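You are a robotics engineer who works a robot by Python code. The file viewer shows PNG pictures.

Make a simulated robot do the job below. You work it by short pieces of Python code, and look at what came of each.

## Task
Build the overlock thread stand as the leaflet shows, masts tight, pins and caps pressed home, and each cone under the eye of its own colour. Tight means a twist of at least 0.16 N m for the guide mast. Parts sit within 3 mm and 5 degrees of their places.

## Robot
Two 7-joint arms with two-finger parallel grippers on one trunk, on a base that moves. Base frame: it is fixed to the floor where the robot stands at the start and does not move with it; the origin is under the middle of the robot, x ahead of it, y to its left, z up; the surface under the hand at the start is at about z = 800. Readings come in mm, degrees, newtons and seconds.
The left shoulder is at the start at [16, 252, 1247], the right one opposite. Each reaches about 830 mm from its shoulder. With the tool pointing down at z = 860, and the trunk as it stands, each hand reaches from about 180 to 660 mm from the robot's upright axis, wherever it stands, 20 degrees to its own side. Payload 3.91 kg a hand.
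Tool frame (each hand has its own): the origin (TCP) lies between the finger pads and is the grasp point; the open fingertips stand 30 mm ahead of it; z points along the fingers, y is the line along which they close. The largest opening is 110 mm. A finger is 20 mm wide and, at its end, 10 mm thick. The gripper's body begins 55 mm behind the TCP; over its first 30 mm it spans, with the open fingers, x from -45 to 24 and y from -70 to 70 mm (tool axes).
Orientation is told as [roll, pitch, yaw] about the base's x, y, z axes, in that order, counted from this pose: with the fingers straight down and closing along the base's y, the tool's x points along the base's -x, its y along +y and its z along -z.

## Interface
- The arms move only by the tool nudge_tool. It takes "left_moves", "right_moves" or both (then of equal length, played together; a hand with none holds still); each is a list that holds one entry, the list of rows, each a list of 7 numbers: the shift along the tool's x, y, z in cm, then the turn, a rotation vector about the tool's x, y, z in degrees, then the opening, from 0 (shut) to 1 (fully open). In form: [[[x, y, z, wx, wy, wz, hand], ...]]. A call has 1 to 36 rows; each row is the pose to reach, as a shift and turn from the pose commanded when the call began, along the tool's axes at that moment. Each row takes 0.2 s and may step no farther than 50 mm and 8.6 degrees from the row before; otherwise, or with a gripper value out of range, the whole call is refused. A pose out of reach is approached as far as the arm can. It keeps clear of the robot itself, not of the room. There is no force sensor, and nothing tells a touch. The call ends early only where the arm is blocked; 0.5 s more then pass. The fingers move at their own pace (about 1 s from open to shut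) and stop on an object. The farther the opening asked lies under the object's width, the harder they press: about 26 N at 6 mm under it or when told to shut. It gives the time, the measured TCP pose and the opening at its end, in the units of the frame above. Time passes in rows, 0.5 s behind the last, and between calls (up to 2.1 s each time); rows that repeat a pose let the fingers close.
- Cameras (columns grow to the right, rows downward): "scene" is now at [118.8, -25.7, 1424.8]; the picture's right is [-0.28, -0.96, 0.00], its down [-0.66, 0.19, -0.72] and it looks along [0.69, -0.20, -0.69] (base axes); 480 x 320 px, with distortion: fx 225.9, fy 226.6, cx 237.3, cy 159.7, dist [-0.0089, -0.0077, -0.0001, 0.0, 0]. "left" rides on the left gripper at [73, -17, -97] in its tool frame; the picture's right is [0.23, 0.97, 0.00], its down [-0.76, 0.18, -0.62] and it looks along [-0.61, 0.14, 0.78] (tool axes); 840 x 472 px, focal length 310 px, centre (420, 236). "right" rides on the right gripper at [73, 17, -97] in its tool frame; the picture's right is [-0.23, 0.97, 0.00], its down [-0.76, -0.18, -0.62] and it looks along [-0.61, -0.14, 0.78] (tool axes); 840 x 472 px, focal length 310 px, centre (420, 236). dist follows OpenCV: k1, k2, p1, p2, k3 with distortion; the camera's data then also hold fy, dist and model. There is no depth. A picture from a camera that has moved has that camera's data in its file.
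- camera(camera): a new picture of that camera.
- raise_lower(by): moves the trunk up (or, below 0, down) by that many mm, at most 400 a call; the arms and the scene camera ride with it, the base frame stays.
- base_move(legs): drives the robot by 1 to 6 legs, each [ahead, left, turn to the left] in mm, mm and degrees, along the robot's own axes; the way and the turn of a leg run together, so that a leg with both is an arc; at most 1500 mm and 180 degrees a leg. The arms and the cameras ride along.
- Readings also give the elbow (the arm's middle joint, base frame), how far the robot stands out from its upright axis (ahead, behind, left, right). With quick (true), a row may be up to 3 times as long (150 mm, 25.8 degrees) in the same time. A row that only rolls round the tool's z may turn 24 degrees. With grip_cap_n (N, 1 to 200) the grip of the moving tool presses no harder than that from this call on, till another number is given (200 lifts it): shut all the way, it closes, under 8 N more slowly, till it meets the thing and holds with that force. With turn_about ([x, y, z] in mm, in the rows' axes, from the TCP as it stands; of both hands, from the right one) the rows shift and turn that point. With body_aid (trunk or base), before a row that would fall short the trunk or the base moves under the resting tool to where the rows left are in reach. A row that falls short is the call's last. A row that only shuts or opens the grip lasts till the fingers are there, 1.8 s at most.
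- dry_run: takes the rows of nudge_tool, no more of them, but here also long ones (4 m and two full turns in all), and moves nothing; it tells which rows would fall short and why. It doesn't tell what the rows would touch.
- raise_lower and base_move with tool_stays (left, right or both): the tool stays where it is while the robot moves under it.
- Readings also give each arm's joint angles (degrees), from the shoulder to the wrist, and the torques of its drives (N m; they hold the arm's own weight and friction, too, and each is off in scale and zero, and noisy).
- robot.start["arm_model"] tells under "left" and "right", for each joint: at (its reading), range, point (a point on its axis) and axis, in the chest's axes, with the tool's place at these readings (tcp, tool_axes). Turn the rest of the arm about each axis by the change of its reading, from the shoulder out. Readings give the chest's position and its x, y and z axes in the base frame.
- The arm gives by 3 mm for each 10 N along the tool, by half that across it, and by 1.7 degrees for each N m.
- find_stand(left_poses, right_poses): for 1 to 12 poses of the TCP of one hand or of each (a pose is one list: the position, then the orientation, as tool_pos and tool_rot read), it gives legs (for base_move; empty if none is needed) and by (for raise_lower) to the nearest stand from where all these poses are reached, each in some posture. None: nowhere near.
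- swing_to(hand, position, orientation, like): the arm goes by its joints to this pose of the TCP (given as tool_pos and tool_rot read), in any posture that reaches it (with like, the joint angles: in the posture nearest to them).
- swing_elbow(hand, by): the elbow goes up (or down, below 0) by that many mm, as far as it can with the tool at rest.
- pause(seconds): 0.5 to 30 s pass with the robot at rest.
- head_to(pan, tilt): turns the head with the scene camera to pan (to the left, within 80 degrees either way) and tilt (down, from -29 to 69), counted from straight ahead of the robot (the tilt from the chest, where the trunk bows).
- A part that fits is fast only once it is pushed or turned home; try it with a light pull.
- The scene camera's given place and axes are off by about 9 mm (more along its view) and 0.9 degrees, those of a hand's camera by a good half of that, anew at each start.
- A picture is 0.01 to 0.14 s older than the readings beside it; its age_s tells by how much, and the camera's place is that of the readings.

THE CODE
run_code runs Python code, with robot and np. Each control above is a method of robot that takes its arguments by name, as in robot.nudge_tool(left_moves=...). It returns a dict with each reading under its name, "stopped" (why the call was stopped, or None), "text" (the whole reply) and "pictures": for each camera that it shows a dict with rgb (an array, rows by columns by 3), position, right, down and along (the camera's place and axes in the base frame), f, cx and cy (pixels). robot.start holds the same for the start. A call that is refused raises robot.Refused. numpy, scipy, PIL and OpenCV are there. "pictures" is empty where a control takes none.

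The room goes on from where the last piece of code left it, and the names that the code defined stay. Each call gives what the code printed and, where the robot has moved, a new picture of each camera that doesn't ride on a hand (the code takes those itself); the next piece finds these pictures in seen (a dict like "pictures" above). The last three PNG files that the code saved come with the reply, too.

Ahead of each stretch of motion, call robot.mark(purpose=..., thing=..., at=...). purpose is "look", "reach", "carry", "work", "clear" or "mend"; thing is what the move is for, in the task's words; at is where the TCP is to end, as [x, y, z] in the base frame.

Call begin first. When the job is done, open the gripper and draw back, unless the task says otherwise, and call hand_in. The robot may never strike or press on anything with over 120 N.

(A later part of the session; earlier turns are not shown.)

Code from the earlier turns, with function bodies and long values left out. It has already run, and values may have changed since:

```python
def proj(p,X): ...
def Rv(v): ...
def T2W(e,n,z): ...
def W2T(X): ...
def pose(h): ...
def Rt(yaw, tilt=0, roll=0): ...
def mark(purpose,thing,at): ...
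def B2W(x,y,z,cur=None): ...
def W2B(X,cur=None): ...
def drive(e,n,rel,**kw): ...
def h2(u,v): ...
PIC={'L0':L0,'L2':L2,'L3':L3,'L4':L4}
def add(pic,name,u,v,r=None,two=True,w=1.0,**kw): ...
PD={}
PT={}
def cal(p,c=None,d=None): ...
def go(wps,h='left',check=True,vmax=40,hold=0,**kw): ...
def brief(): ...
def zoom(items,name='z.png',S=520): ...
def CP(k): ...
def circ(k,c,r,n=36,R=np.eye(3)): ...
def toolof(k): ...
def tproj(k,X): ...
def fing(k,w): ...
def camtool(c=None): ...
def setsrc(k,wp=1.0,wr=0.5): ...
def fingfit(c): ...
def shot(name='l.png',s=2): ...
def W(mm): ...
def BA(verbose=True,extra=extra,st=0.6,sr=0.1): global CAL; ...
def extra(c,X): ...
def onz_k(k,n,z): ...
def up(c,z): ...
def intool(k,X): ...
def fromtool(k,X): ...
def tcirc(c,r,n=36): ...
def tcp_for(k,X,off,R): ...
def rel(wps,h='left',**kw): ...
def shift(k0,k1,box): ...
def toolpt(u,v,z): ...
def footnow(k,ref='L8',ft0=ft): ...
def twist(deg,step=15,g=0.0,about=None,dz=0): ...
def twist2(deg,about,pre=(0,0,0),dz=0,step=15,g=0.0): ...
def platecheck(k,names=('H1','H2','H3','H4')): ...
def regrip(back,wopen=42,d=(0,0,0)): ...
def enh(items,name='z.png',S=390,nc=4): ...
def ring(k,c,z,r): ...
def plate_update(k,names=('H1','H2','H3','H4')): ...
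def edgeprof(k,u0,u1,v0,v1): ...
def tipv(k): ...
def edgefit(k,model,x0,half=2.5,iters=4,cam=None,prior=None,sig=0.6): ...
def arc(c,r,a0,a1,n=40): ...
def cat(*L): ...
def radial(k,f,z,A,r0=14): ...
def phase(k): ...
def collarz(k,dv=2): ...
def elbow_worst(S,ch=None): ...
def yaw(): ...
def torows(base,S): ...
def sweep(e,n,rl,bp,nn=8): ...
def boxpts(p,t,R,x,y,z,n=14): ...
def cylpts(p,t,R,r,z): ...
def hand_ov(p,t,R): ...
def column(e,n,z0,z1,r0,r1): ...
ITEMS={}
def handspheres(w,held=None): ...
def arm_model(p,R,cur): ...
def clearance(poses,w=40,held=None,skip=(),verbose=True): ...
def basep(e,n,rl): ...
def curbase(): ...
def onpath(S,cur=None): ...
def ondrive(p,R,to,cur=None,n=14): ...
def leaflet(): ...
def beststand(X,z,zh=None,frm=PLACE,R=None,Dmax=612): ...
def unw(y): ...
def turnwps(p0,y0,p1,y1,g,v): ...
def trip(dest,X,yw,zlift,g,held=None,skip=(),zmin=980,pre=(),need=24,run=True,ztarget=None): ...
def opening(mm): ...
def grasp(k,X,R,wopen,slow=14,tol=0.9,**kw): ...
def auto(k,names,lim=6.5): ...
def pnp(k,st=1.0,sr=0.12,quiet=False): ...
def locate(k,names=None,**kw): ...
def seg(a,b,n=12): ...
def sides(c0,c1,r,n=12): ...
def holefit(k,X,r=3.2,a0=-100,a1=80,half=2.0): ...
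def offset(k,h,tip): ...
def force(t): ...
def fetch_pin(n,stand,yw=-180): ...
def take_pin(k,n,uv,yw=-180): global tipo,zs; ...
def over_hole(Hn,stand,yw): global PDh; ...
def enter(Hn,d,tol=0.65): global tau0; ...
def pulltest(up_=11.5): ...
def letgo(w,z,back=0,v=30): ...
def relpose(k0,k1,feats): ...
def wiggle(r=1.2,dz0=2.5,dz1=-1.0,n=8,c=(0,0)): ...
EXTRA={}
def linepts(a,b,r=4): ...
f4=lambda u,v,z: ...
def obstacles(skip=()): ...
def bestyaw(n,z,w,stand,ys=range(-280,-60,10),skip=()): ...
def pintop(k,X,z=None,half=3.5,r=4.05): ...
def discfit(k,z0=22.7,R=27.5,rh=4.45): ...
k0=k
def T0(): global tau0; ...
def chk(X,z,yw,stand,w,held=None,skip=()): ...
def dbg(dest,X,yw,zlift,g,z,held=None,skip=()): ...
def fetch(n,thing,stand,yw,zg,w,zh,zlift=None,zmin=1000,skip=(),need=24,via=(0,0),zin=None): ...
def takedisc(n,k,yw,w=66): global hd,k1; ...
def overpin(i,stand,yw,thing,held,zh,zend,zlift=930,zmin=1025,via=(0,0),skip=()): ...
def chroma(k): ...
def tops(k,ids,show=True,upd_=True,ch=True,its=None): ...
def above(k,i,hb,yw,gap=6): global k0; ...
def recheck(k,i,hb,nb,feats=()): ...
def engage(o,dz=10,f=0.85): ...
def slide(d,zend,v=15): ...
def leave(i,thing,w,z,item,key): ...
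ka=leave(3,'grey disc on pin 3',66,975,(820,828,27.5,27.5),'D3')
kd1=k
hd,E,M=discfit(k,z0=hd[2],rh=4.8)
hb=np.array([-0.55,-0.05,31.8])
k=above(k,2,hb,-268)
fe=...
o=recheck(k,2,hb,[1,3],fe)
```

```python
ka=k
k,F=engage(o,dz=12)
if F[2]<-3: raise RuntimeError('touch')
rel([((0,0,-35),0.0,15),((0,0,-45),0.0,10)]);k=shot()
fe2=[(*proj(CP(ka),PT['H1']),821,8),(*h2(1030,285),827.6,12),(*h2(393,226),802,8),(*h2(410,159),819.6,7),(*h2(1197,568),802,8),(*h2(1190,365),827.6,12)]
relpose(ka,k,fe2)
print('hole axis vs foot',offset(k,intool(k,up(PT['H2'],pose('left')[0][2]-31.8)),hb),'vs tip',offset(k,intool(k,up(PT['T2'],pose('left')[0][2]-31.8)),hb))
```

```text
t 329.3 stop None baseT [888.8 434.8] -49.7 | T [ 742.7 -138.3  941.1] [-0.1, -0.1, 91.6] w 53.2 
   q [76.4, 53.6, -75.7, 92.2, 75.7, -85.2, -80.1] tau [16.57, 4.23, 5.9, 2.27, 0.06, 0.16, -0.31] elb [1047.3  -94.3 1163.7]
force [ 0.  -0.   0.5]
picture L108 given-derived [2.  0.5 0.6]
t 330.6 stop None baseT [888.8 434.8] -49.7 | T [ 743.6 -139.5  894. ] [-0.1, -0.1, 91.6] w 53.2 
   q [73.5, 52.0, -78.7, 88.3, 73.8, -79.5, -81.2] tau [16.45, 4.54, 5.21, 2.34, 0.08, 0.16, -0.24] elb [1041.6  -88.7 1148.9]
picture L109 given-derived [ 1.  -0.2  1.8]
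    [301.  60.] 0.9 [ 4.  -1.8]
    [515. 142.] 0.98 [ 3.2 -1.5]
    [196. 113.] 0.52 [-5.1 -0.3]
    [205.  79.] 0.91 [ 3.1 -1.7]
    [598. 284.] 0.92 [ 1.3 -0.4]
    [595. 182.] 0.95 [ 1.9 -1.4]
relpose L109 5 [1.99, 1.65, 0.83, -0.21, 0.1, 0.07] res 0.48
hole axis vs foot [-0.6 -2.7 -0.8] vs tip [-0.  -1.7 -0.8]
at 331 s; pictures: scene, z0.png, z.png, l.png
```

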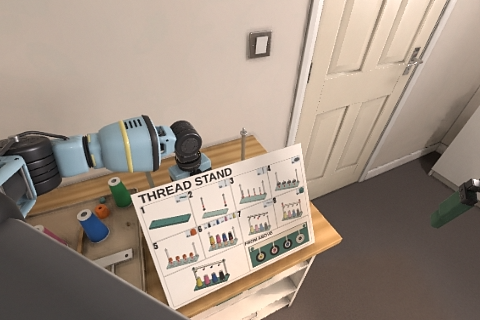

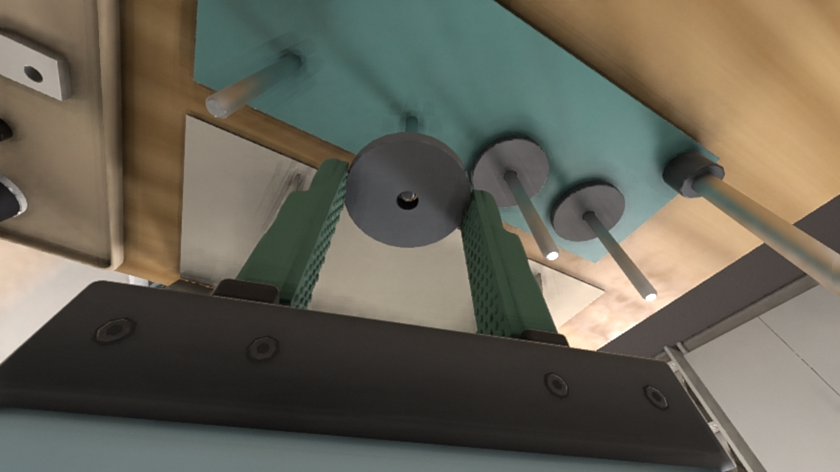

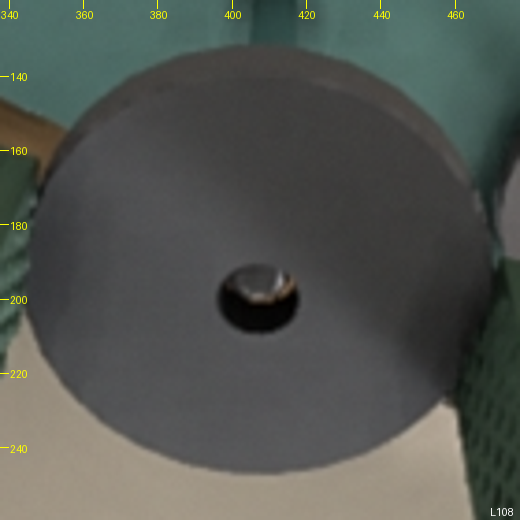

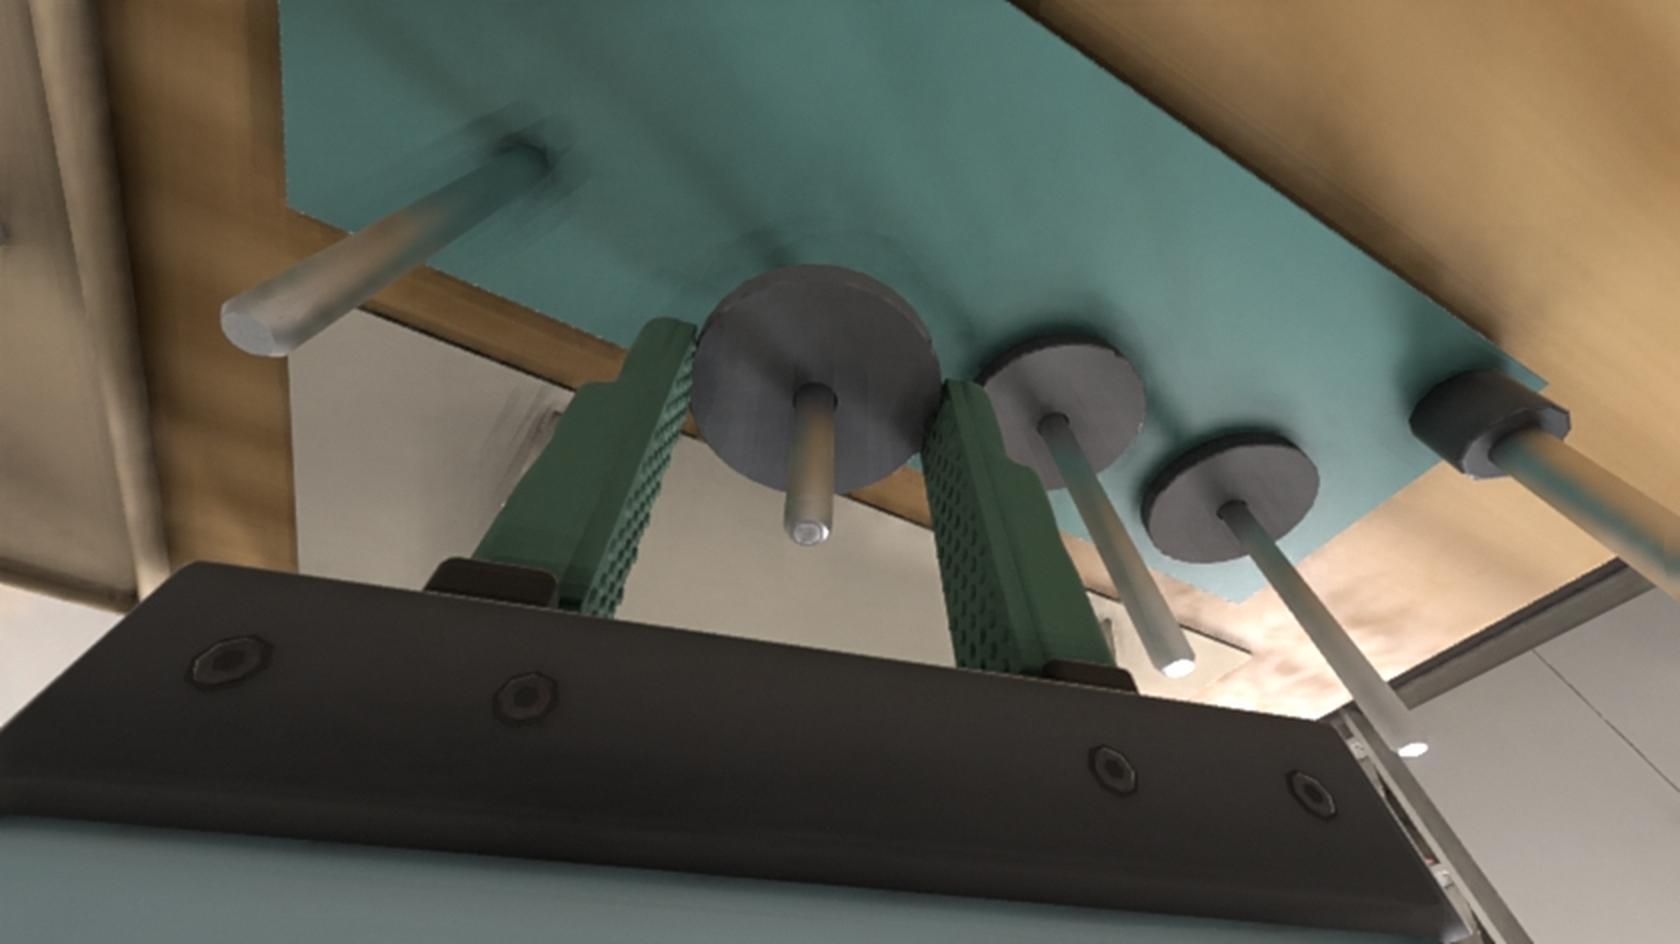

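```python
o_=tops(k,[2],True,False);print(W2T(o_[2]-PT['T2']))
k=slide((0.0,-1.6),862.0)
ka=leave(2,'grey disc on pin 2',66,975,(820,828,27.5,27.5),'D2')
tops(ka,[1,2,3])
for st in ((895,432,-39),(895,432,-33),(885,445,-30)):
    print(st);bestyaw('d2',839,65,st,ys=range(-280,-20,15))
```

```text
L109 T2 [ 745.3 -138.8  913.8] vs hole [0.7 0.9] score 18.3 tool [  1.4   0.2 -19. ]
[ 0.2 -0.2  0. ]
t 331.9 stop None baseT [888.8 434.8] -49.7 | T [ 743.3 -142.4  863.7] [0.0, -0.1, 91.6] w 52.5 
   q [70.8, 50.2, -79.2, 84.4, 72.3, -76.1, -82.9] tau [16.55, 5.8, 4.98, 2.62, 0.03, 0.27, -0.24] elb [1035.8  -81.8 1134.4]
picture L110 given-derived [ 2.   0.1 -0.2]
t 333.9 stop None baseT [888.8 434.8] -49.7 | T [ 743.5 -140.3  975.4] [0.0, -0.1, 91.6] w 66.6 
   q [80.4, 54.7, -75.9, 93.8, 78.4, -88.2, -79.6] tau [16.7, 3.8, 6.0, 2.29, 0.26, 0.07, -0.25] elb [1049.6  -95.1 1180. ]
picture L111 given-derived [ 0.1  0.3 -0.4]
L111 T1 [ 823.9 -140.4  913.8] vs hole [-0.6  0.6] score 21.4 tool [ 18.1 -78.4  61.6]
L111 T2 [ 742.  -141.9  913.8] vs hole [-2.6 -2.3] score 23.3 tool [ 1.3  1.8 61.6]
L111 T3 [ 659.3 -138.5  913.8] vs hole [-5.3 -0.1] score 21.8 tool [-20.5  81.7  61.6]
(895, 432, -39)
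d2 [(-1, -280), (0, -265), (2, -250), (6, -235), (-3, -220), (-6, -205), (-4, -190), (4, -175), (9, -160), (3, -145), (0, -130), (-1, -115), (-1, -100), (0, -85), (2, -70), (7, -55), (8, -40), (6, -25)]
(895, 432, -33)
d2 [(-1, -280), (0, -265), (2, -250), (6, -235), (-3, -220), (-6, -205), (-4, -190), (4, -175), (9, -160), (3, -145), (0, -130), (-1, -115), (-1, -100), (0, -85), (2, -70), (7, -55), (8, -40), (6, -25)]
(885, 445, -30)
d2 [(-1, -280), (0, -265), (2, -250), (6, -235), (-3, -220), (-6, -205), (-4, -190), (4, -175), (9, -160), (3, -145), (0, -130), (-1, -115), (-1, -100), (0, -85), (2, -70), (7, -55), (8, -40), (6, -25)]
at 334 s; pictures: scene, z0.png, z.png
```

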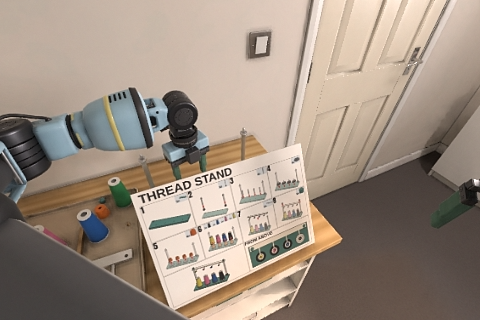

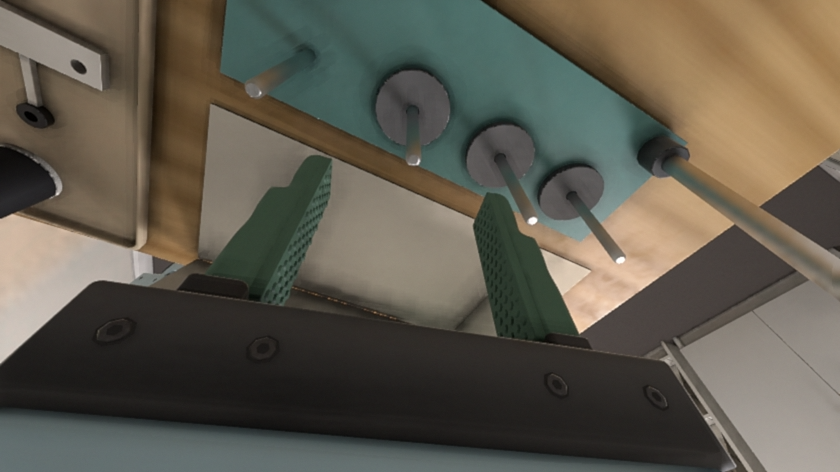

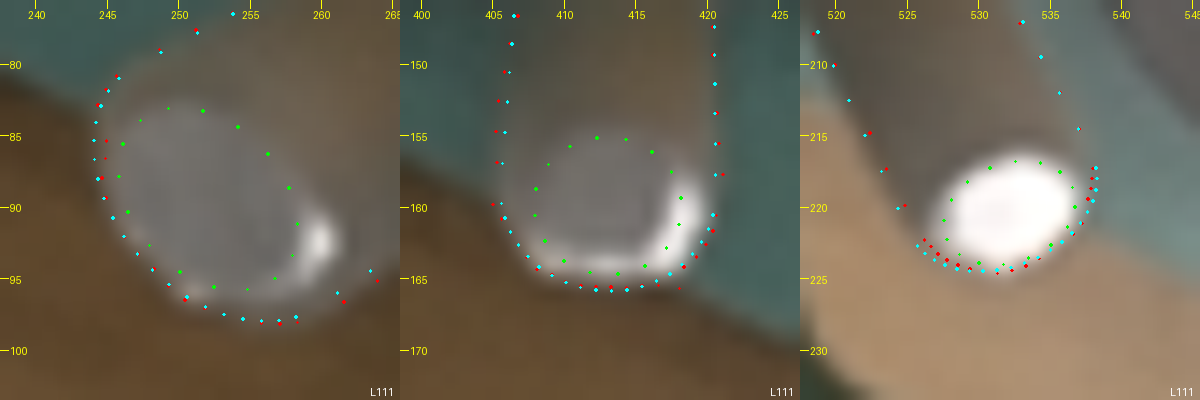

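```python
for yw in (-235,-175,-168,-162,-156,-150,-60,-50,-40):
    print(yw,end=' ');chk(PT['d2'],839,yw,(895,432,-39),64,None,['d2'])
k=kd1
zoom([(k,600,80,120,[circ(k,PT['d2'],27.5),circ(k,up(PT['cap2'],821),9),circ(k,T2W(1379,-189,815),4),circ(k,up(PT['red'],807),27)])],S=900)
print({n:(np.round(np.min(v,0)),np.round(np.max(v,0))) for n,v in EXTRA.items()})
```

```text
-235 clear [('cam/endwall', 6), ('finger/rim', 7), ('body/red', 9), ('finger/cap2', 13), ('body-/red', 15)] reach 592 630 q2 79 89
-175 clear [('cam/endwall', 4), ('finger/cap2', 13), ('finger/rim', 17), ('body-/red', 22), ('finger/peg1', 29)] reach 592 630 q2 79 89
-168 clear [('cam/endwall', 9), ('finger/rim', 14), ('finger/cap2', 17), ('body-/red', 21), ('finger/peg1', 32)] reach 592 630 q2 79 89
-162 clear [('finger/rim', 11), ('cam/endwall', 15), ('body-/red', 20), ('finger/cap2', 22), ('finger/peg1', 35)] reach 592 630 q2 79 89
-156 clear [('finger/rim', 8), ('body-/red', 18), ('cam/endwall', 21), ('body/red', 37), ('finger/peg1', 39)] reach 592 630 q2 79 89
-150 clear [('finger/rim', 5), ('body-/red', 15), ('cam/endwall', 28), ('body/red', 34), ('finger/red', 39)] reach 592 630 q2 79 89
-60 clear [('finger/rim', 5), ('body/red', 7), ('finger/red', 13), ('finger/cap2', 16), ('cam/red', 39)] reach 592 630 q2 79 89
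-50 clear [('finger/rim', 10), ('finger/cap2', 11), ('body/red', 12), ('finger/red', 18), ('cam/red', 28)] reach 592 630 q2 79 89
-40 clear [('finger/cap2', 8), ('finger/rim', 15), ('cam/red', 17), ('body/red', 18), ('finger/red', 25)] reach 592 630 q2 79 89
{'slat1': (array([1086., -201.,  821.]), array([1097., -109.,  821.])), 'slat2': (array([1244., -210.,  821.]), array([1254., -121.,  821.])), 'rim': (array([ 913., -341.,  815.]), array([1432.,  131.,  815.]))}
at 334 s; pictures: z.png
```

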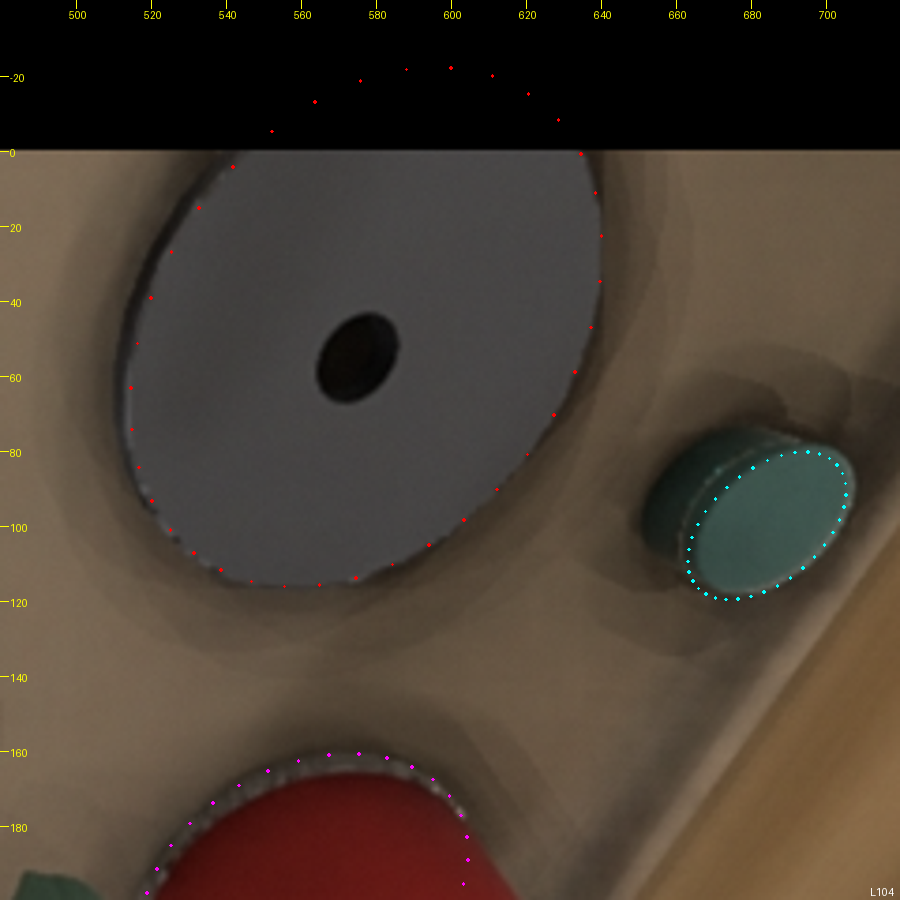

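```python
def canreach(X,zs,yw,stand,tilt=0):
    to=basep(*stand);cur=curbase();bp=W2B(X,to);y1=yw-(to[2]-cur[2]);base=pose('left');y0=unw(yaw())
    b=B2W(bp[0],bp[1],zs[0])
    S=[(base[0]+(b-base[0])*t,Rt(y0+(y1-y0)*t,tilt*t),0.5) for t in np.linspace(0.1,1,10)]+[(B2W(bp[0],bp[1],z),Rt(y1,tilt),0.5) for z in zs[1:]]
    r=robot.dry_run(left_moves=[torows(base,S)]);print(stand,yw,r['text'][:500])
canreach(PT['d2'],[1050,980,920,880,860,845,836],-158,(895,432,-39))
canreach(PT['cap2'],[1050,980,920,880,860,845,836],-140,(895,432,-45))
```

```text
(895, 432, -39) -158 every row is in reach
(895, 432, -45) -140 left hand would fall short: row 13, 14, 15, 16 (row 13: the arm is stretched; short by 19.0 mm and 0.0 degrees; the last pose is in reach with the trunk moved by -50.0 mm; with body_aid the robot looks for a place from which the rows are in reach)
at 334 s; pictures: scene
```

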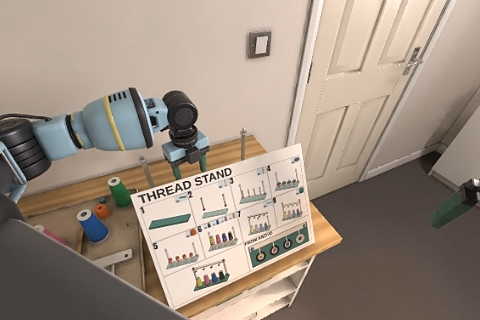

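```python
k=fetch('d2','grey disc',(895,432,-39),-158,838.6,64,890,zlift=1000,via=(-45,55),zin=990)
```

```text
transit z 1120 T [1186.8 -267.5 1120. ] yaw -268 -169
clear [('finger/sL', 22), ('elbow/endwall', 33), ('forearm/endwall', 54), ('cam/endwall', 64), ('body-/leaflet', 66)] reach 441 525 q2 53 100
t 337.5 stop None baseT [888.8 434.8] -49.7 | T [1187.8 -267.4 1118.4] [0.0, 0.2, -168.5] w 63.5 
   q [84.6, 106.0, -69.4, 82.0, 93.5, -95.9, -40.7] tau [2.33, 6.49, 6.02, 0.47, 0.07, 0.13, -0.28] elb [1298.    20.5 1277.1]
t 338.8 stop None baseT [895.8 432.6] -38.9 | T [1319.7 -200.4 1119.8] [0.1, 0.1, -157.8] w 63.5 
   q [84.5, 106.0, -69.3, 82.1, 93.4, -95.9, -40.8] tau [2.86, 5.78, 5.81, 0.38, 0.05, 0.01, -0.18] elb [1375.5  102.4 1277.2]
clear [('finger/rim', 9), ('cam/endwall', 19), ('body-/red', 19), ('elbow/endwall', 33), ('finger/cap2', 34)] reach 529 631 q2 79 99
t 341.0 stop None baseT [895.8 432.6] -38.9 | T [1365.5 -258.9  888.2] [0.1, 0.1, -157.8] w 63.5 
   q [65.5, 84.2, -91.9, 45.1, 115.2, -62.3, -63.1] tau [6.4, 13.03, 2.29, -2.27, 0.14, 0.21, -0.2] elb [1306.3   15.9 1210.4]
picture L112 given-derived [ 1.1 -0.3  2.1]
pnp L112 ['d2'] [-1.07, 0.21, 0.31, 0.01, 0.05, -0.01] maxres 0.03
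d2 in tool [-0.5 -1.7 73.7]
at 341 s; pictures: scene, l.png
```

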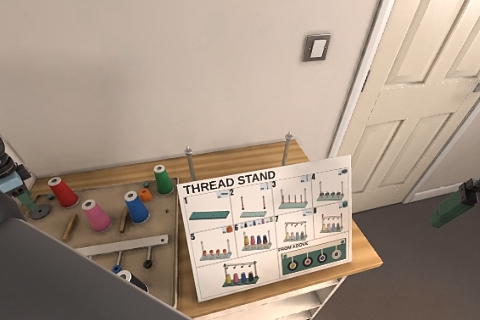

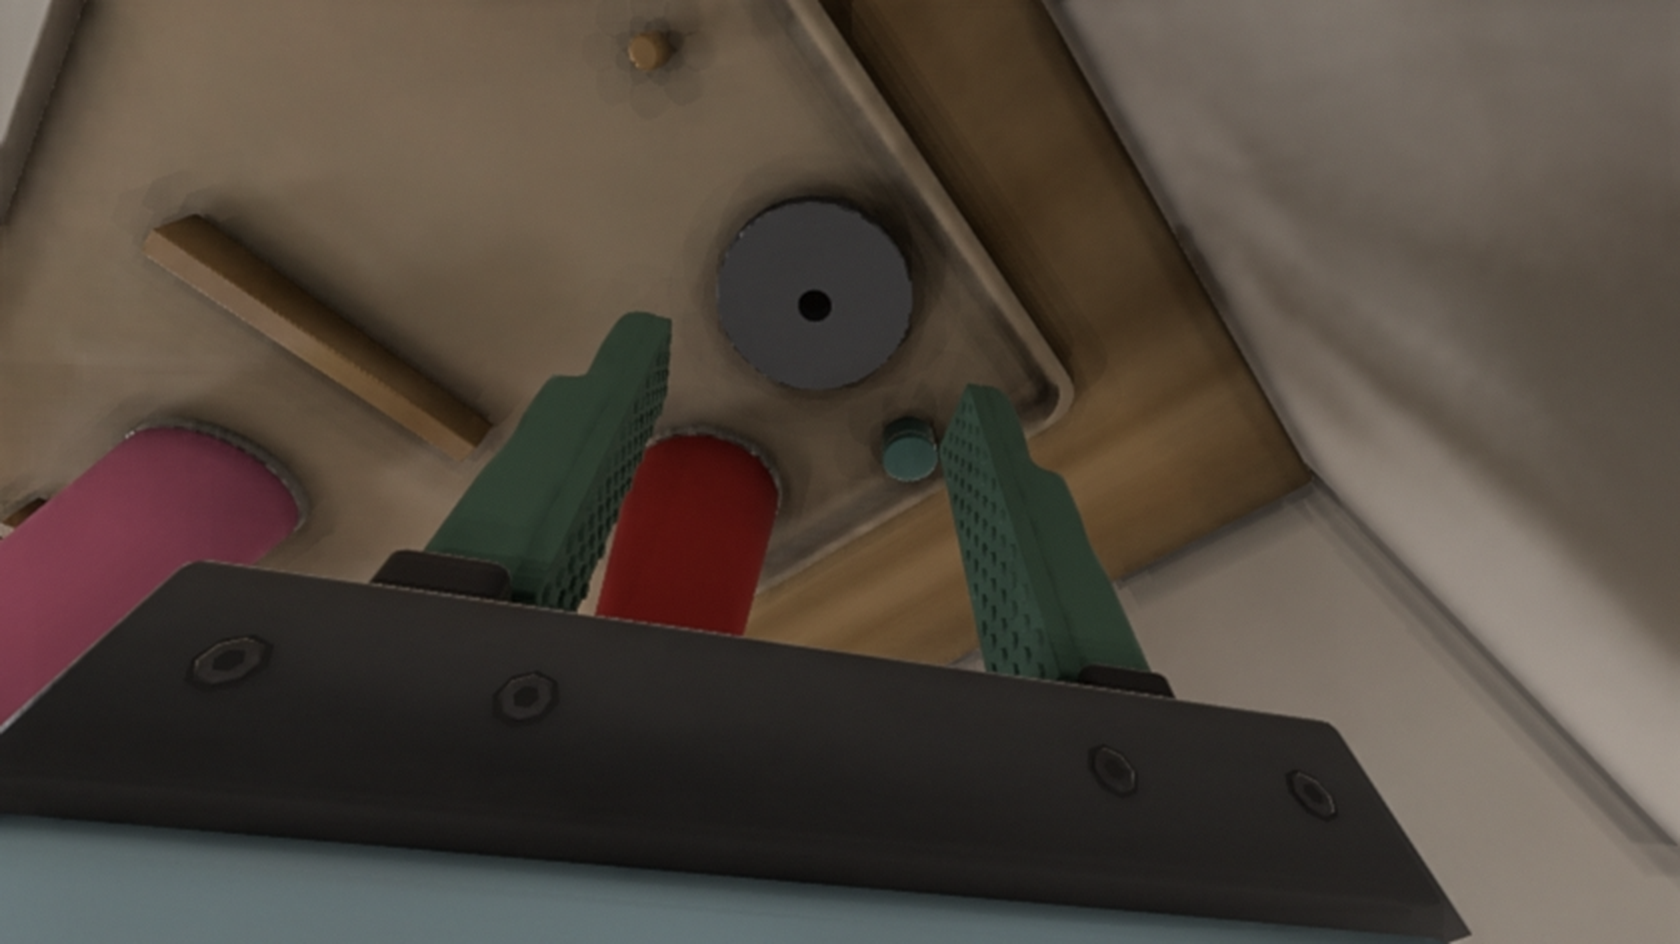

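```python
kd2=k
x,E,M=edgefit(k,lambda x:cat(arc(x,4.8,0,350,36),arc(x,27.5,100,260,30)),intool(k,PT['d2']),cam=camtool());print(x)
R=Rt(-158);ov=[]
for s in(-1,1):
    ov.append(np.array([proj(CP(k),up(PT['d2'],809)+R@[a,s*b,0]) for a in np.linspace(-10,10,7) for b in (32,42)]))
zoom([(k,430,170,90,[E,M,*ov,circ(k,up(PT['cap2'],821),9)])],S=800)
```

```text
[-1.7 -1.5 76.9]
at 341 s; pictures: z.png
```

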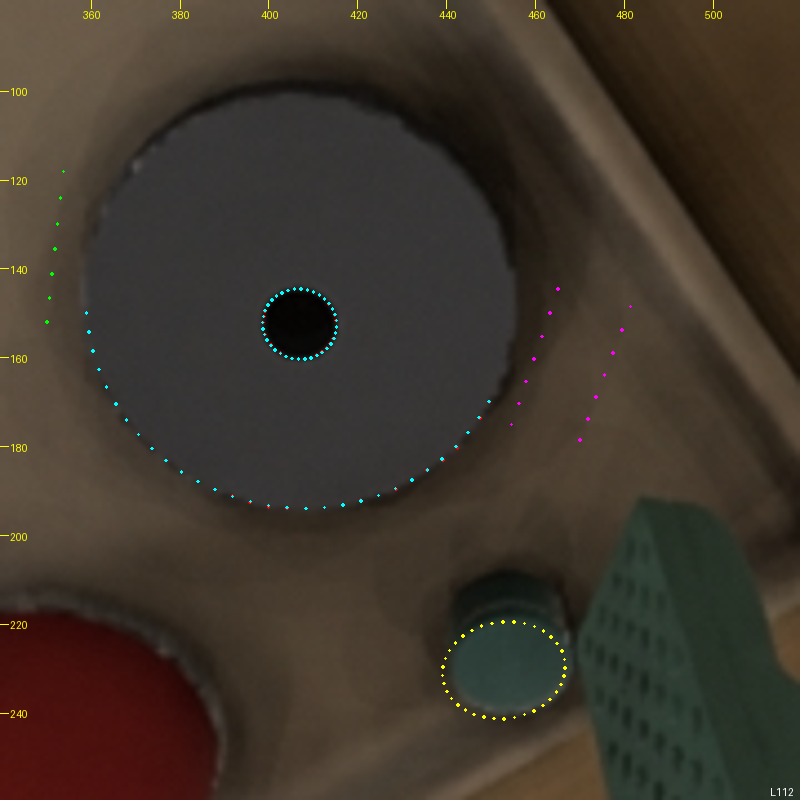

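```python
for kk,n in (('L90','d4'),('L97','d3'),('L104','d1'),('L112','d2')):
    x,E,M=edgefit(kk,lambda x:cat(arc(x,4.8,0,350,36),arc(x,27.5,100,260,30)),intool(kk,PT[n]),cam=camtool());print(kk,x,intool(kk,PT[n]))
```

```text
L90 [-1.  -1.1 71. ] [-0.8 -0.9 70.2]
L97 [-0.5  0.1 71. ] [ 0.1  0.  69.5]
L104 [-2.4 -1.3 73.1] [-1.5 -1.4 70.4]
L112 [-1.7 -1.5 76.9] [-0.5 -1.7 73.7]
at 341 s; pictures: none, as the robot has not moved
```

```python
PD[k]=PD[k]+np.r_[0,0,0.8,0,0,0];pnp_=PD[k].copy()
takedisc('d2',k,-158,64)
k=overpin(1,(890,432,-50),-216,'grey disc onto the left-hand pin',(22,31,28,28),1038,863,zlift=940)
tops(k,[1])
hd,E,M=discfit(k,z0=hd[2],rh=4.8);print(hd)
```

```text
t 342.5 stop None baseT [895.8 432.6] -38.9 | T [1362.5 -257.3  838.9] [0.0, 0.1, -158.4] w 63.5 
   q [57.8, 76.8, -92.0, 35.6, 123.1, -58.4, -69.0] tau [6.68, 15.29, 1.5, -2.76, 0.24, 0.25, -0.28] elb [1279.3    2.6 1175.9]
off in tool [1.2 1.3 1.4]
t 343.7 stop None baseT [895.8 432.6] -38.9 | T [1365.2 -257.1  840.1] [-0.1, 0.0, -158.3] w 54.7 
   q [57.4, 76.4, -91.6, 34.3, 123.7, -58.8, -69.9] tau [6.91, 14.22, 0.8, -3.14, 0.19, 0.14, -0.24] elb [1281.     0.6 1174.7]
picture L113 given-derived [-0.4 -0.  -0.6]
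disc in hand [-1.5 -0.  24.5] 25.275189450385326 w 54.7
transit z 1070 T [ 941.9 -142.2 1070. ] yaw -158 -205
clear [('cam/endwall', 25), ('finger/sL', 26), ('held/red', 28), ('held/sL', 32), ('finger/red', 46)] reach 427 595 q2 66 93
t 347.4 stop None baseT [895.9 432.6] -38.9 | T [ 942.9 -142.1 1071. ] [0.1, 0.0, 155.3] w 54.7 
   q [88.3, 70.1, -73.2, 107.9, 87.8, -96.3, -27.6] tau [13.63, 3.7, 5.82, 1.15, 0.19, 0.31, -0.21] elb [1233.   -34.7 1230.9]
t 348.6 stop None baseT [891.4 433. ] -49.5 | T [ 826.8 -141.2 1071.1] [0.1, -0.2, 144.6] w 54.7 
   q [88.3, 70.1, -73.2, 107.9, 87.8, -96.3, -27.6] tau [12.8, 3.34, 6.51, 1.08, 0.25, 0.16, -0.26] elb [1134.2  -92.9 1227.7]
clear [('wrist/sL', 17), ('body/sL', 21), ('neck/sL', 22), ('held/D2', 26), ('cam/sL', 26)] reach 432 474 q2 61 64
t 349.9 stop None baseT [891.3 433. ] -49.6 | T [ 825.4 -141.2 1038.9] [0.1, 0.0, 144.0] w 54.7 
   q [84.8, 69.8, -74.5, 107.6, 85.1, -92.3, -28.0] tau [12.94, 3.64, 5.48, 1.45, 0.21, 0.18, -0.24] elb [1129.2  -93.1 1218.4]
picture L114 given-derived [0.4 0.2 1.5]
L114 T1 [ 823.4 -140.8  913.8] vs hole [-1.2  0.1] score 25.5 tool [ -2.    0.3 125.1]
[-1.7 -0.  25.1]
at 350 s; pictures: scene, z1.png, l.png, z.png
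```

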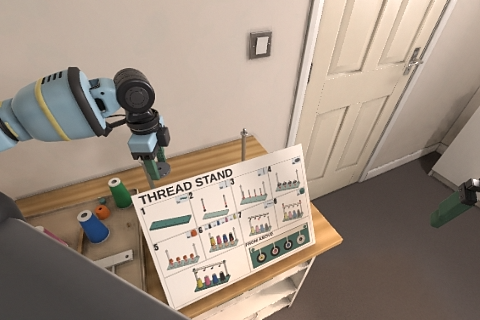

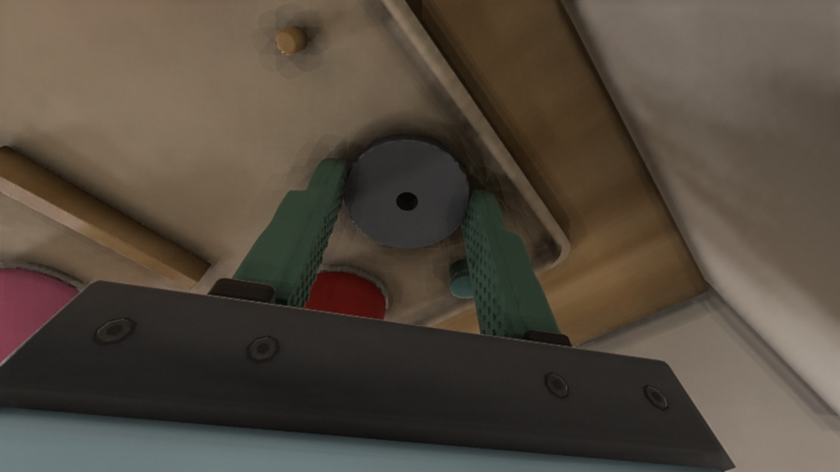

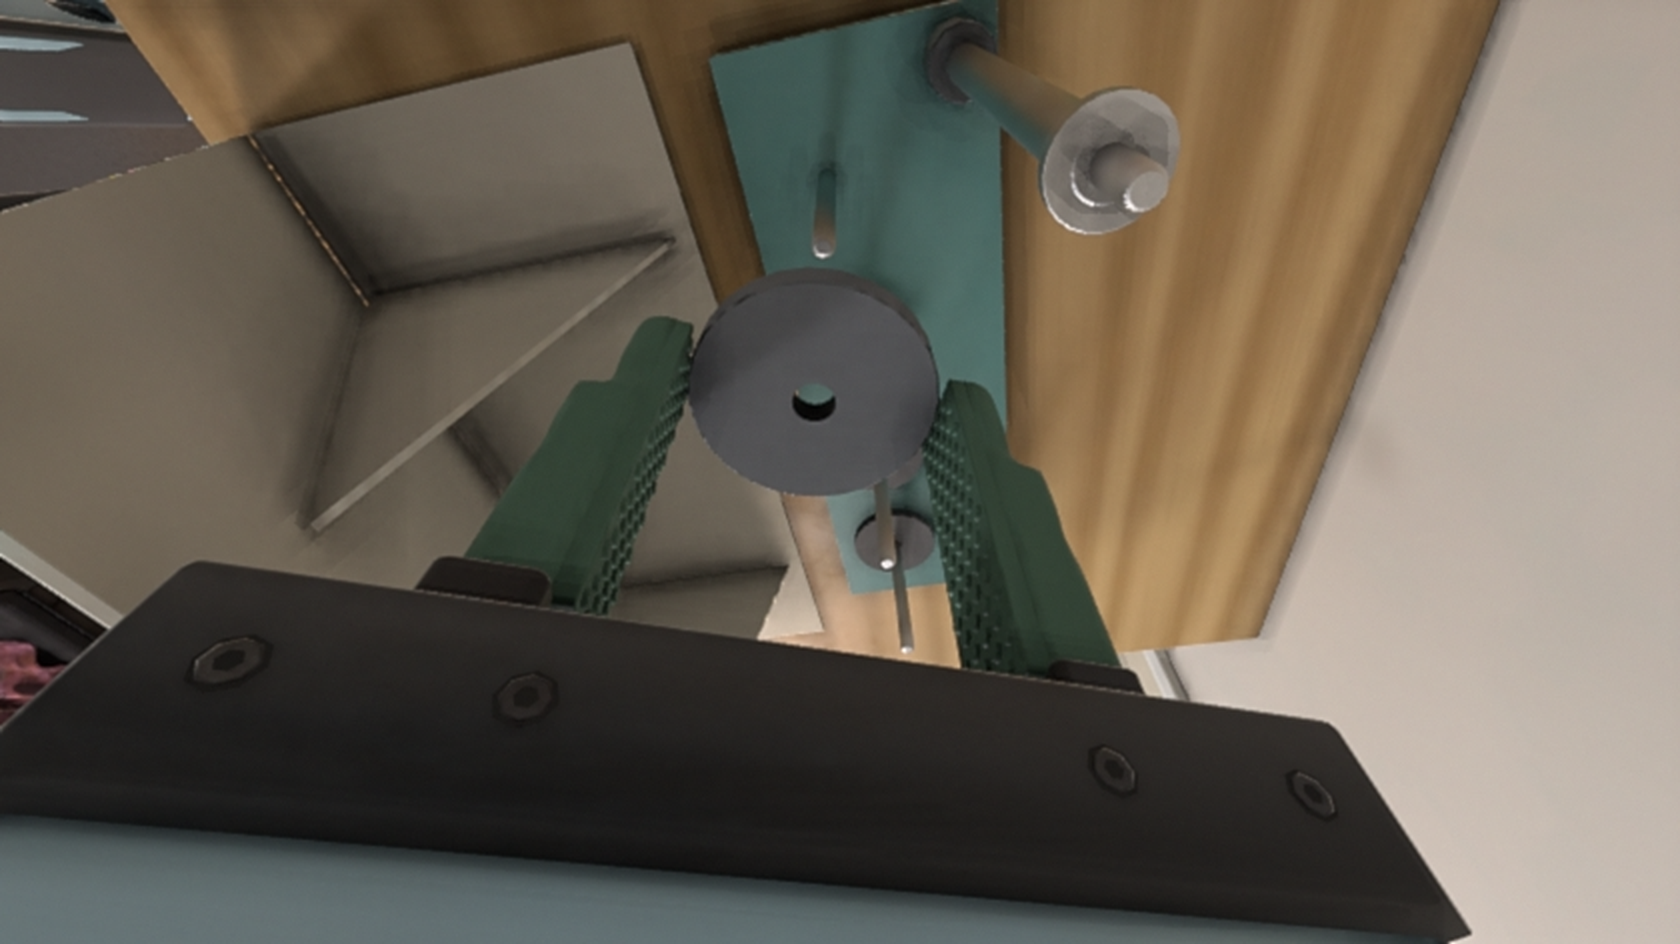

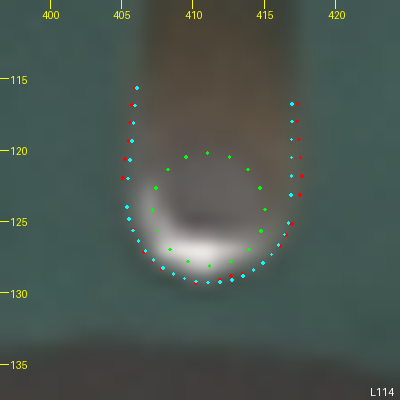

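```python
hb=np.array([-1.7,0,33.0])
k=above(k,1,hb,-216)
fe=[(*h2(711,62),819.6,7),(*h2(632,44),802,8),(*h2(257,133),802,8),(*h2(672,239),803,8),(*proj(CP(k0),PT['H1']),821,7),(*h2(1258,637),800,8),(*h2(368,300),803,8)]
relpose(k0,k,fe)
o=offset(k,intool(k,PT['T1']),hb);print(o)
```

```text
t 351.6 stop None baseT [891.3 433. ] -49.6 | T [ 826.2 -141.2  951.9] [0.0, 0.0, 143.9] w 54.7 
   q [75.7, 68.0, -77.8, 104.5, 78.5, -81.9, -28.8] tau [13.36, 5.95, 5.65, 3.0, 0.12, 0.16, -0.27] elb [1124.4  -90.5 1191.2]
picture L115 given-derived [ 0.2 -0.2  0.9]
    [355.  31.] 0.94 [-0.2  0.3]
    [316.  22.] 0.96 [-0.5  0.1]
    [128.  66.] 0.84 [-1.3  0. ]
    [336. 119.] 0.62 [0.2 0.1]
    [413.  88.] 0.92 [-0.3  0.2]
    [629. 318.] 0.31 [ 3.9 -7.2]
    [184. 150.] 0.95 [-1.4 -0.7]
relpose L115 6 [0.31, 0.23, -0.03, -0.1, 0.05, 0.09] res 0.71
[-1.5 -0.5 -5.1]
at 352 s; pictures: scene, l.png
```

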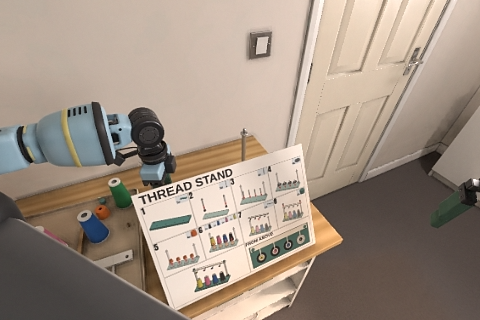

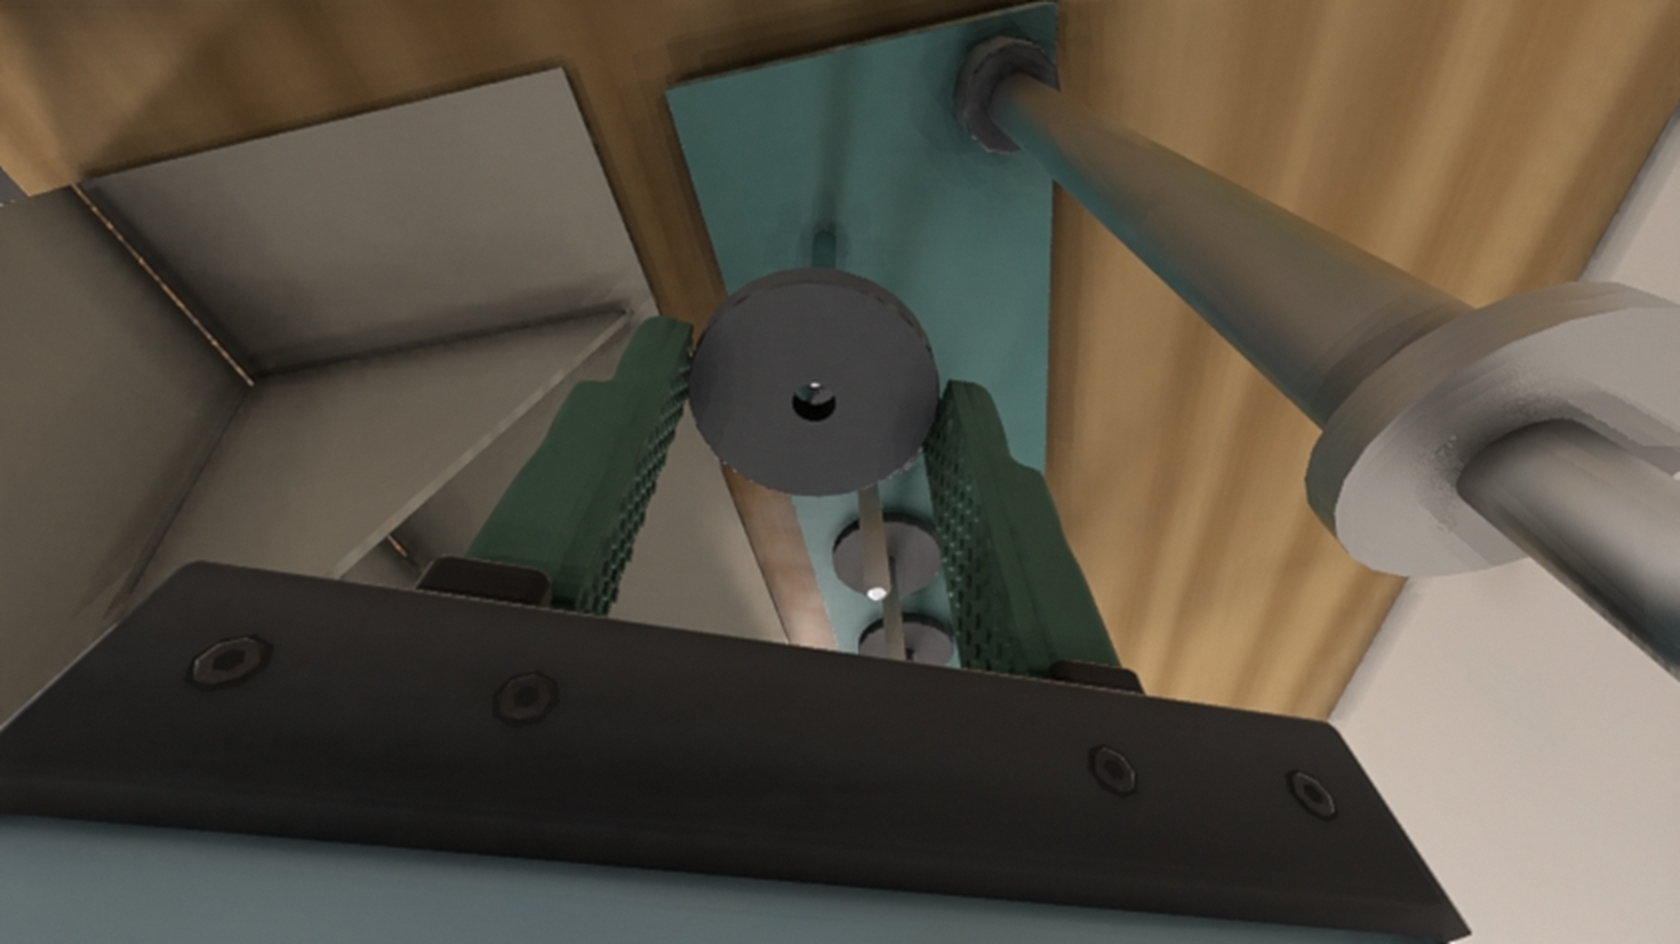

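```python
k,F=engage(o,dz=11,f=0.8)
```

```text
t 353.3 stop None baseT [891.3 433. ] -49.6 | T [ 822.7 -141.1  940.4] [0.0, 0.0, 143.9] w 54.7 
   q [74.6, 67.2, -78.1, 103.4, 77.7, -80.7, -28.9] tau [13.12, 5.83, 5.03, 2.09, 0.13, 0.21, -0.31] elb [1124.2  -87.8 1185.4]
force [-0.2 -0.6 -1.7]
picture L116 given-derived [ 2.1 -1.  -0.2]
at 353 s; pictures: scene, z0.png, z.png
```

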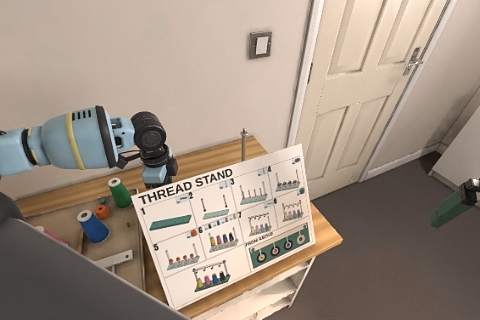

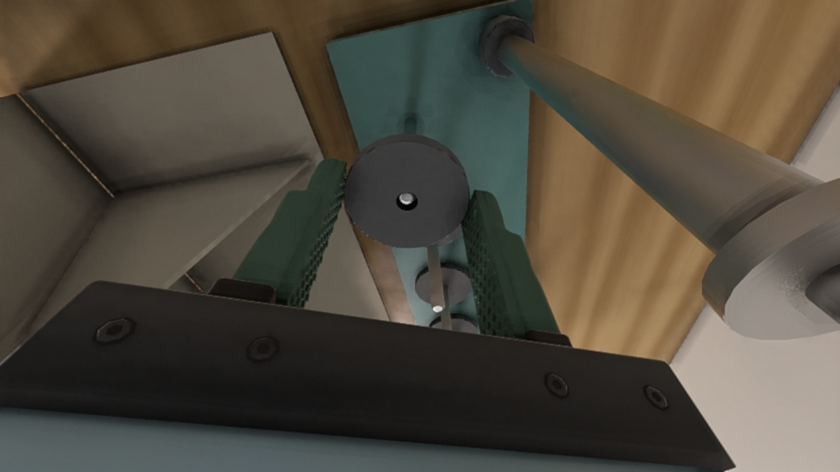

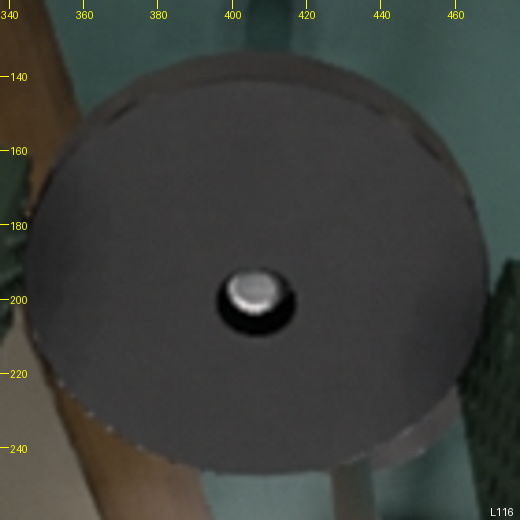

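```python
k=slide((0.4,0),862.3)
ka=leave(1,'grey disc on pin 1',66,975,(820,828,27.5,27.5),'D1')
tops(ka,[1])
for n,st in (('hD',(895,432,-45)),('hC',(865,470,-24)),('hB',(805,510,-9)),('hA',(830,510,-12))):
    bestyaw(n,848,50,st,ys=range(-290,-50,15))
```

```text
t 355.3 stop None baseT [891.3 433. ] -49.6 | T [ 824.  -140.1  864.1] [0.0, 0.0, 143.9] w 54.7 
   q [69.1, 63.5, -82.7, 97.2, 73.2, -71.2, -29.6] tau [13.54, 5.91, 5.0, 2.22, 0.29, 0.16, -0.29] elb [1109.6  -89.  1161.8]
picture L117 given-derived [ 1.3 -0.  -0.5]
t 357.3 stop None baseT [891.3 433. ] -49.6 | T [ 823.5 -140.7  974.2] [0.0, 0.0, 144.0] w 65.7 
   q [77.3, 68.4, -76.1, 105.5, 80.0, -84.9, -28.5] tau [13.85, 5.16, 6.11, 2.23, 0.31, 0.07, -0.24] elb [1127.3  -91.6 1198.7]
picture L118 given-derived [ 0.7 -1.1 -0.6]
L118 T1 [ 820.3 -140.7  913.8] vs hole [-4.3  0.3] score 19.8 tool [-2.9  1.4 60.4]
hD [(-4, -290), (-7, -275), (-4, -260), (-7, -245), (-1, -230), (-4, -215), (0, -200), (-2, -185), (3, -170), (6, -155), (-2, -140), (-3, -125), (-4, -110), (-7, -95), (-4, -80), (-7, -65)]
hC [(7, -290), (7, -275), (7, -260), (-3, -245), (-14, -230), (-21, -215), (-23, -200), (-18, -185), (-9, -170), (5, -155), (8, -140), (7, -125), (7, -110), (7, -95), (7, -80), (8, -65)]
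hB [(23, -290), (22, -275), (16, -260), (12, -245), (9, -230), (8, -215), (8, -200), (8, -185), (8, -170), (10, -155), (13, -140), (18, -125), (23, -110), (22, -95), (16, -80), (12, -65)]
hA [(15, -290), (13, -275), (9, -260), (7, -245), (7, -230), (7, -215), (7, -200), (7, -185), (7, -170), (7, -155), (7, -140), (10, -125), (15, -110), (13, -95), (9, -80), (7, -65)]
at 357 s; pictures: scene, z0.png, z.png
```

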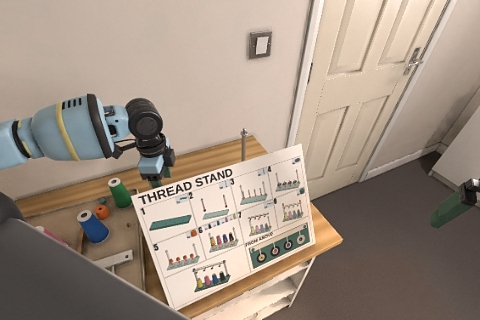

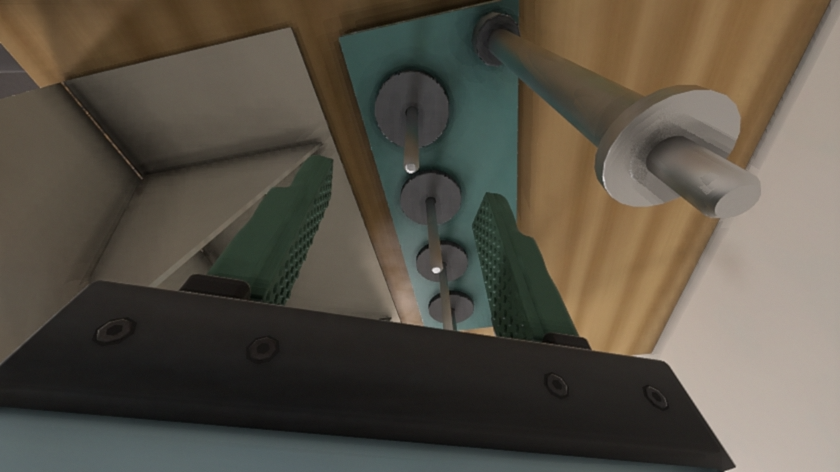

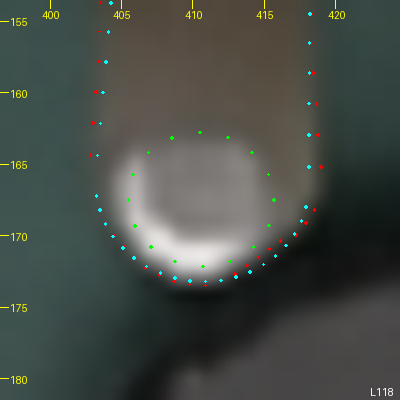

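```python
def views(n,z=None,m=3):
    X=PT[n] if z is None else up(PT[n],z);o=[]
    for kk,p in PIC.items():
        if not(kk[0]=='L' and kk[1:].isdigit()) or 'tool' not in p: continue
        c=CP(kk);d=(X-c['position'])@c['along']
        if d<30: continue
        u,v=proj(c,X)
        if 50<u<790 and 30<v<250+0.1*(u-100): o.append((round(np.linalg.norm(X-c['position'])),kk,round(u),round(v)))
    return sorted(o)[:m]
its=[]
for n in('hA','hB','hC','hD'):
    vs=views(n,825,6);print(n,vs)
    for d,kk,u,v in vs[:3]: its.append((kk,u,v,int(310*34/d*1.2),[circ(kk,PT[n],16),circ(kk,up(PT[n],807),19)]))
zoom(its,S=400)
for z in (852,856,860):
    print(z);bestyaw('hD',z,46,(895,432,-45),ys=range(-290,-50,10))
```

```text
hA [(168, 'L47', 419, 45), (197, 'L62', 351, 194), (250, 'L63', 363, 154), (253, 'L61', 363, 149), (298, 'L71', 327, 235), (303, 'L69', 330, 229)]
hB [(168, 'L62', 433, 76), (202, 'L70', 361, 213), (228, 'L63', 428, 57), (232, 'L61', 427, 52), (233, 'L78', 165, 163), (253, 'L71', 373, 169)]
hC [(278, 'L31', 486, 116), (310, 'L71', 726, 89), (316, 'L69', 720, 90), (334, 'L79', 457, 284), (340, 'L77', 458, 283), (364, 'L30', 468, 108)]
hD [(208, 'L90', 474, 253), (312, 'L6', 368, 205), (333, 'L18', 201, 97), (334, 'L21', 204, 103), (334, 'L24', 204, 103), (334, 'L25', 203, 98)]
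852
hD [(-2, -290), (-4, -280), (-4, -270), (-2, -260), (-4, -250), (-4, -240), (0, -230), (-1, -220), (-1, -210), (2, -200), (0, -190), (1, -180), (5, -170), (8, -160), (4, -150), (0, -140), (-1, -130), (0, -120), (-2, -110), (-4, -100), (-4, -90), (-2, -80), (-4, -70), (-4, -60)]
856
hD [(1, -290), (-1, -280), (0, -270), (1, -260), (-1, -250), (0, -240), (3, -230), (2, -220), (2, -210), (4, -200), (3, -190), (3, -180), (7, -170), (9, -160), (6, -150), (3, -140), (2, -130), (3, -120), (1, -110), (-1, -100), (0, -90), (1, -80), (-1, -70), (0, -60)]
860
hD [(4, -290), (3, -280), (3, -270), (4, -260), (3, -250), (3, -240), (6, -230), (5, -220), (5, -210), (7, -200), (6, -190), (6, -180), (9, -170), (12, -160), (9, -150), (6, -140), (5, -130), (6, -120), (4, -110), (3, -100), (3, -90), (4, -80), (3, -70), (3, -60)]
at 357 s; pictures: z.png
```

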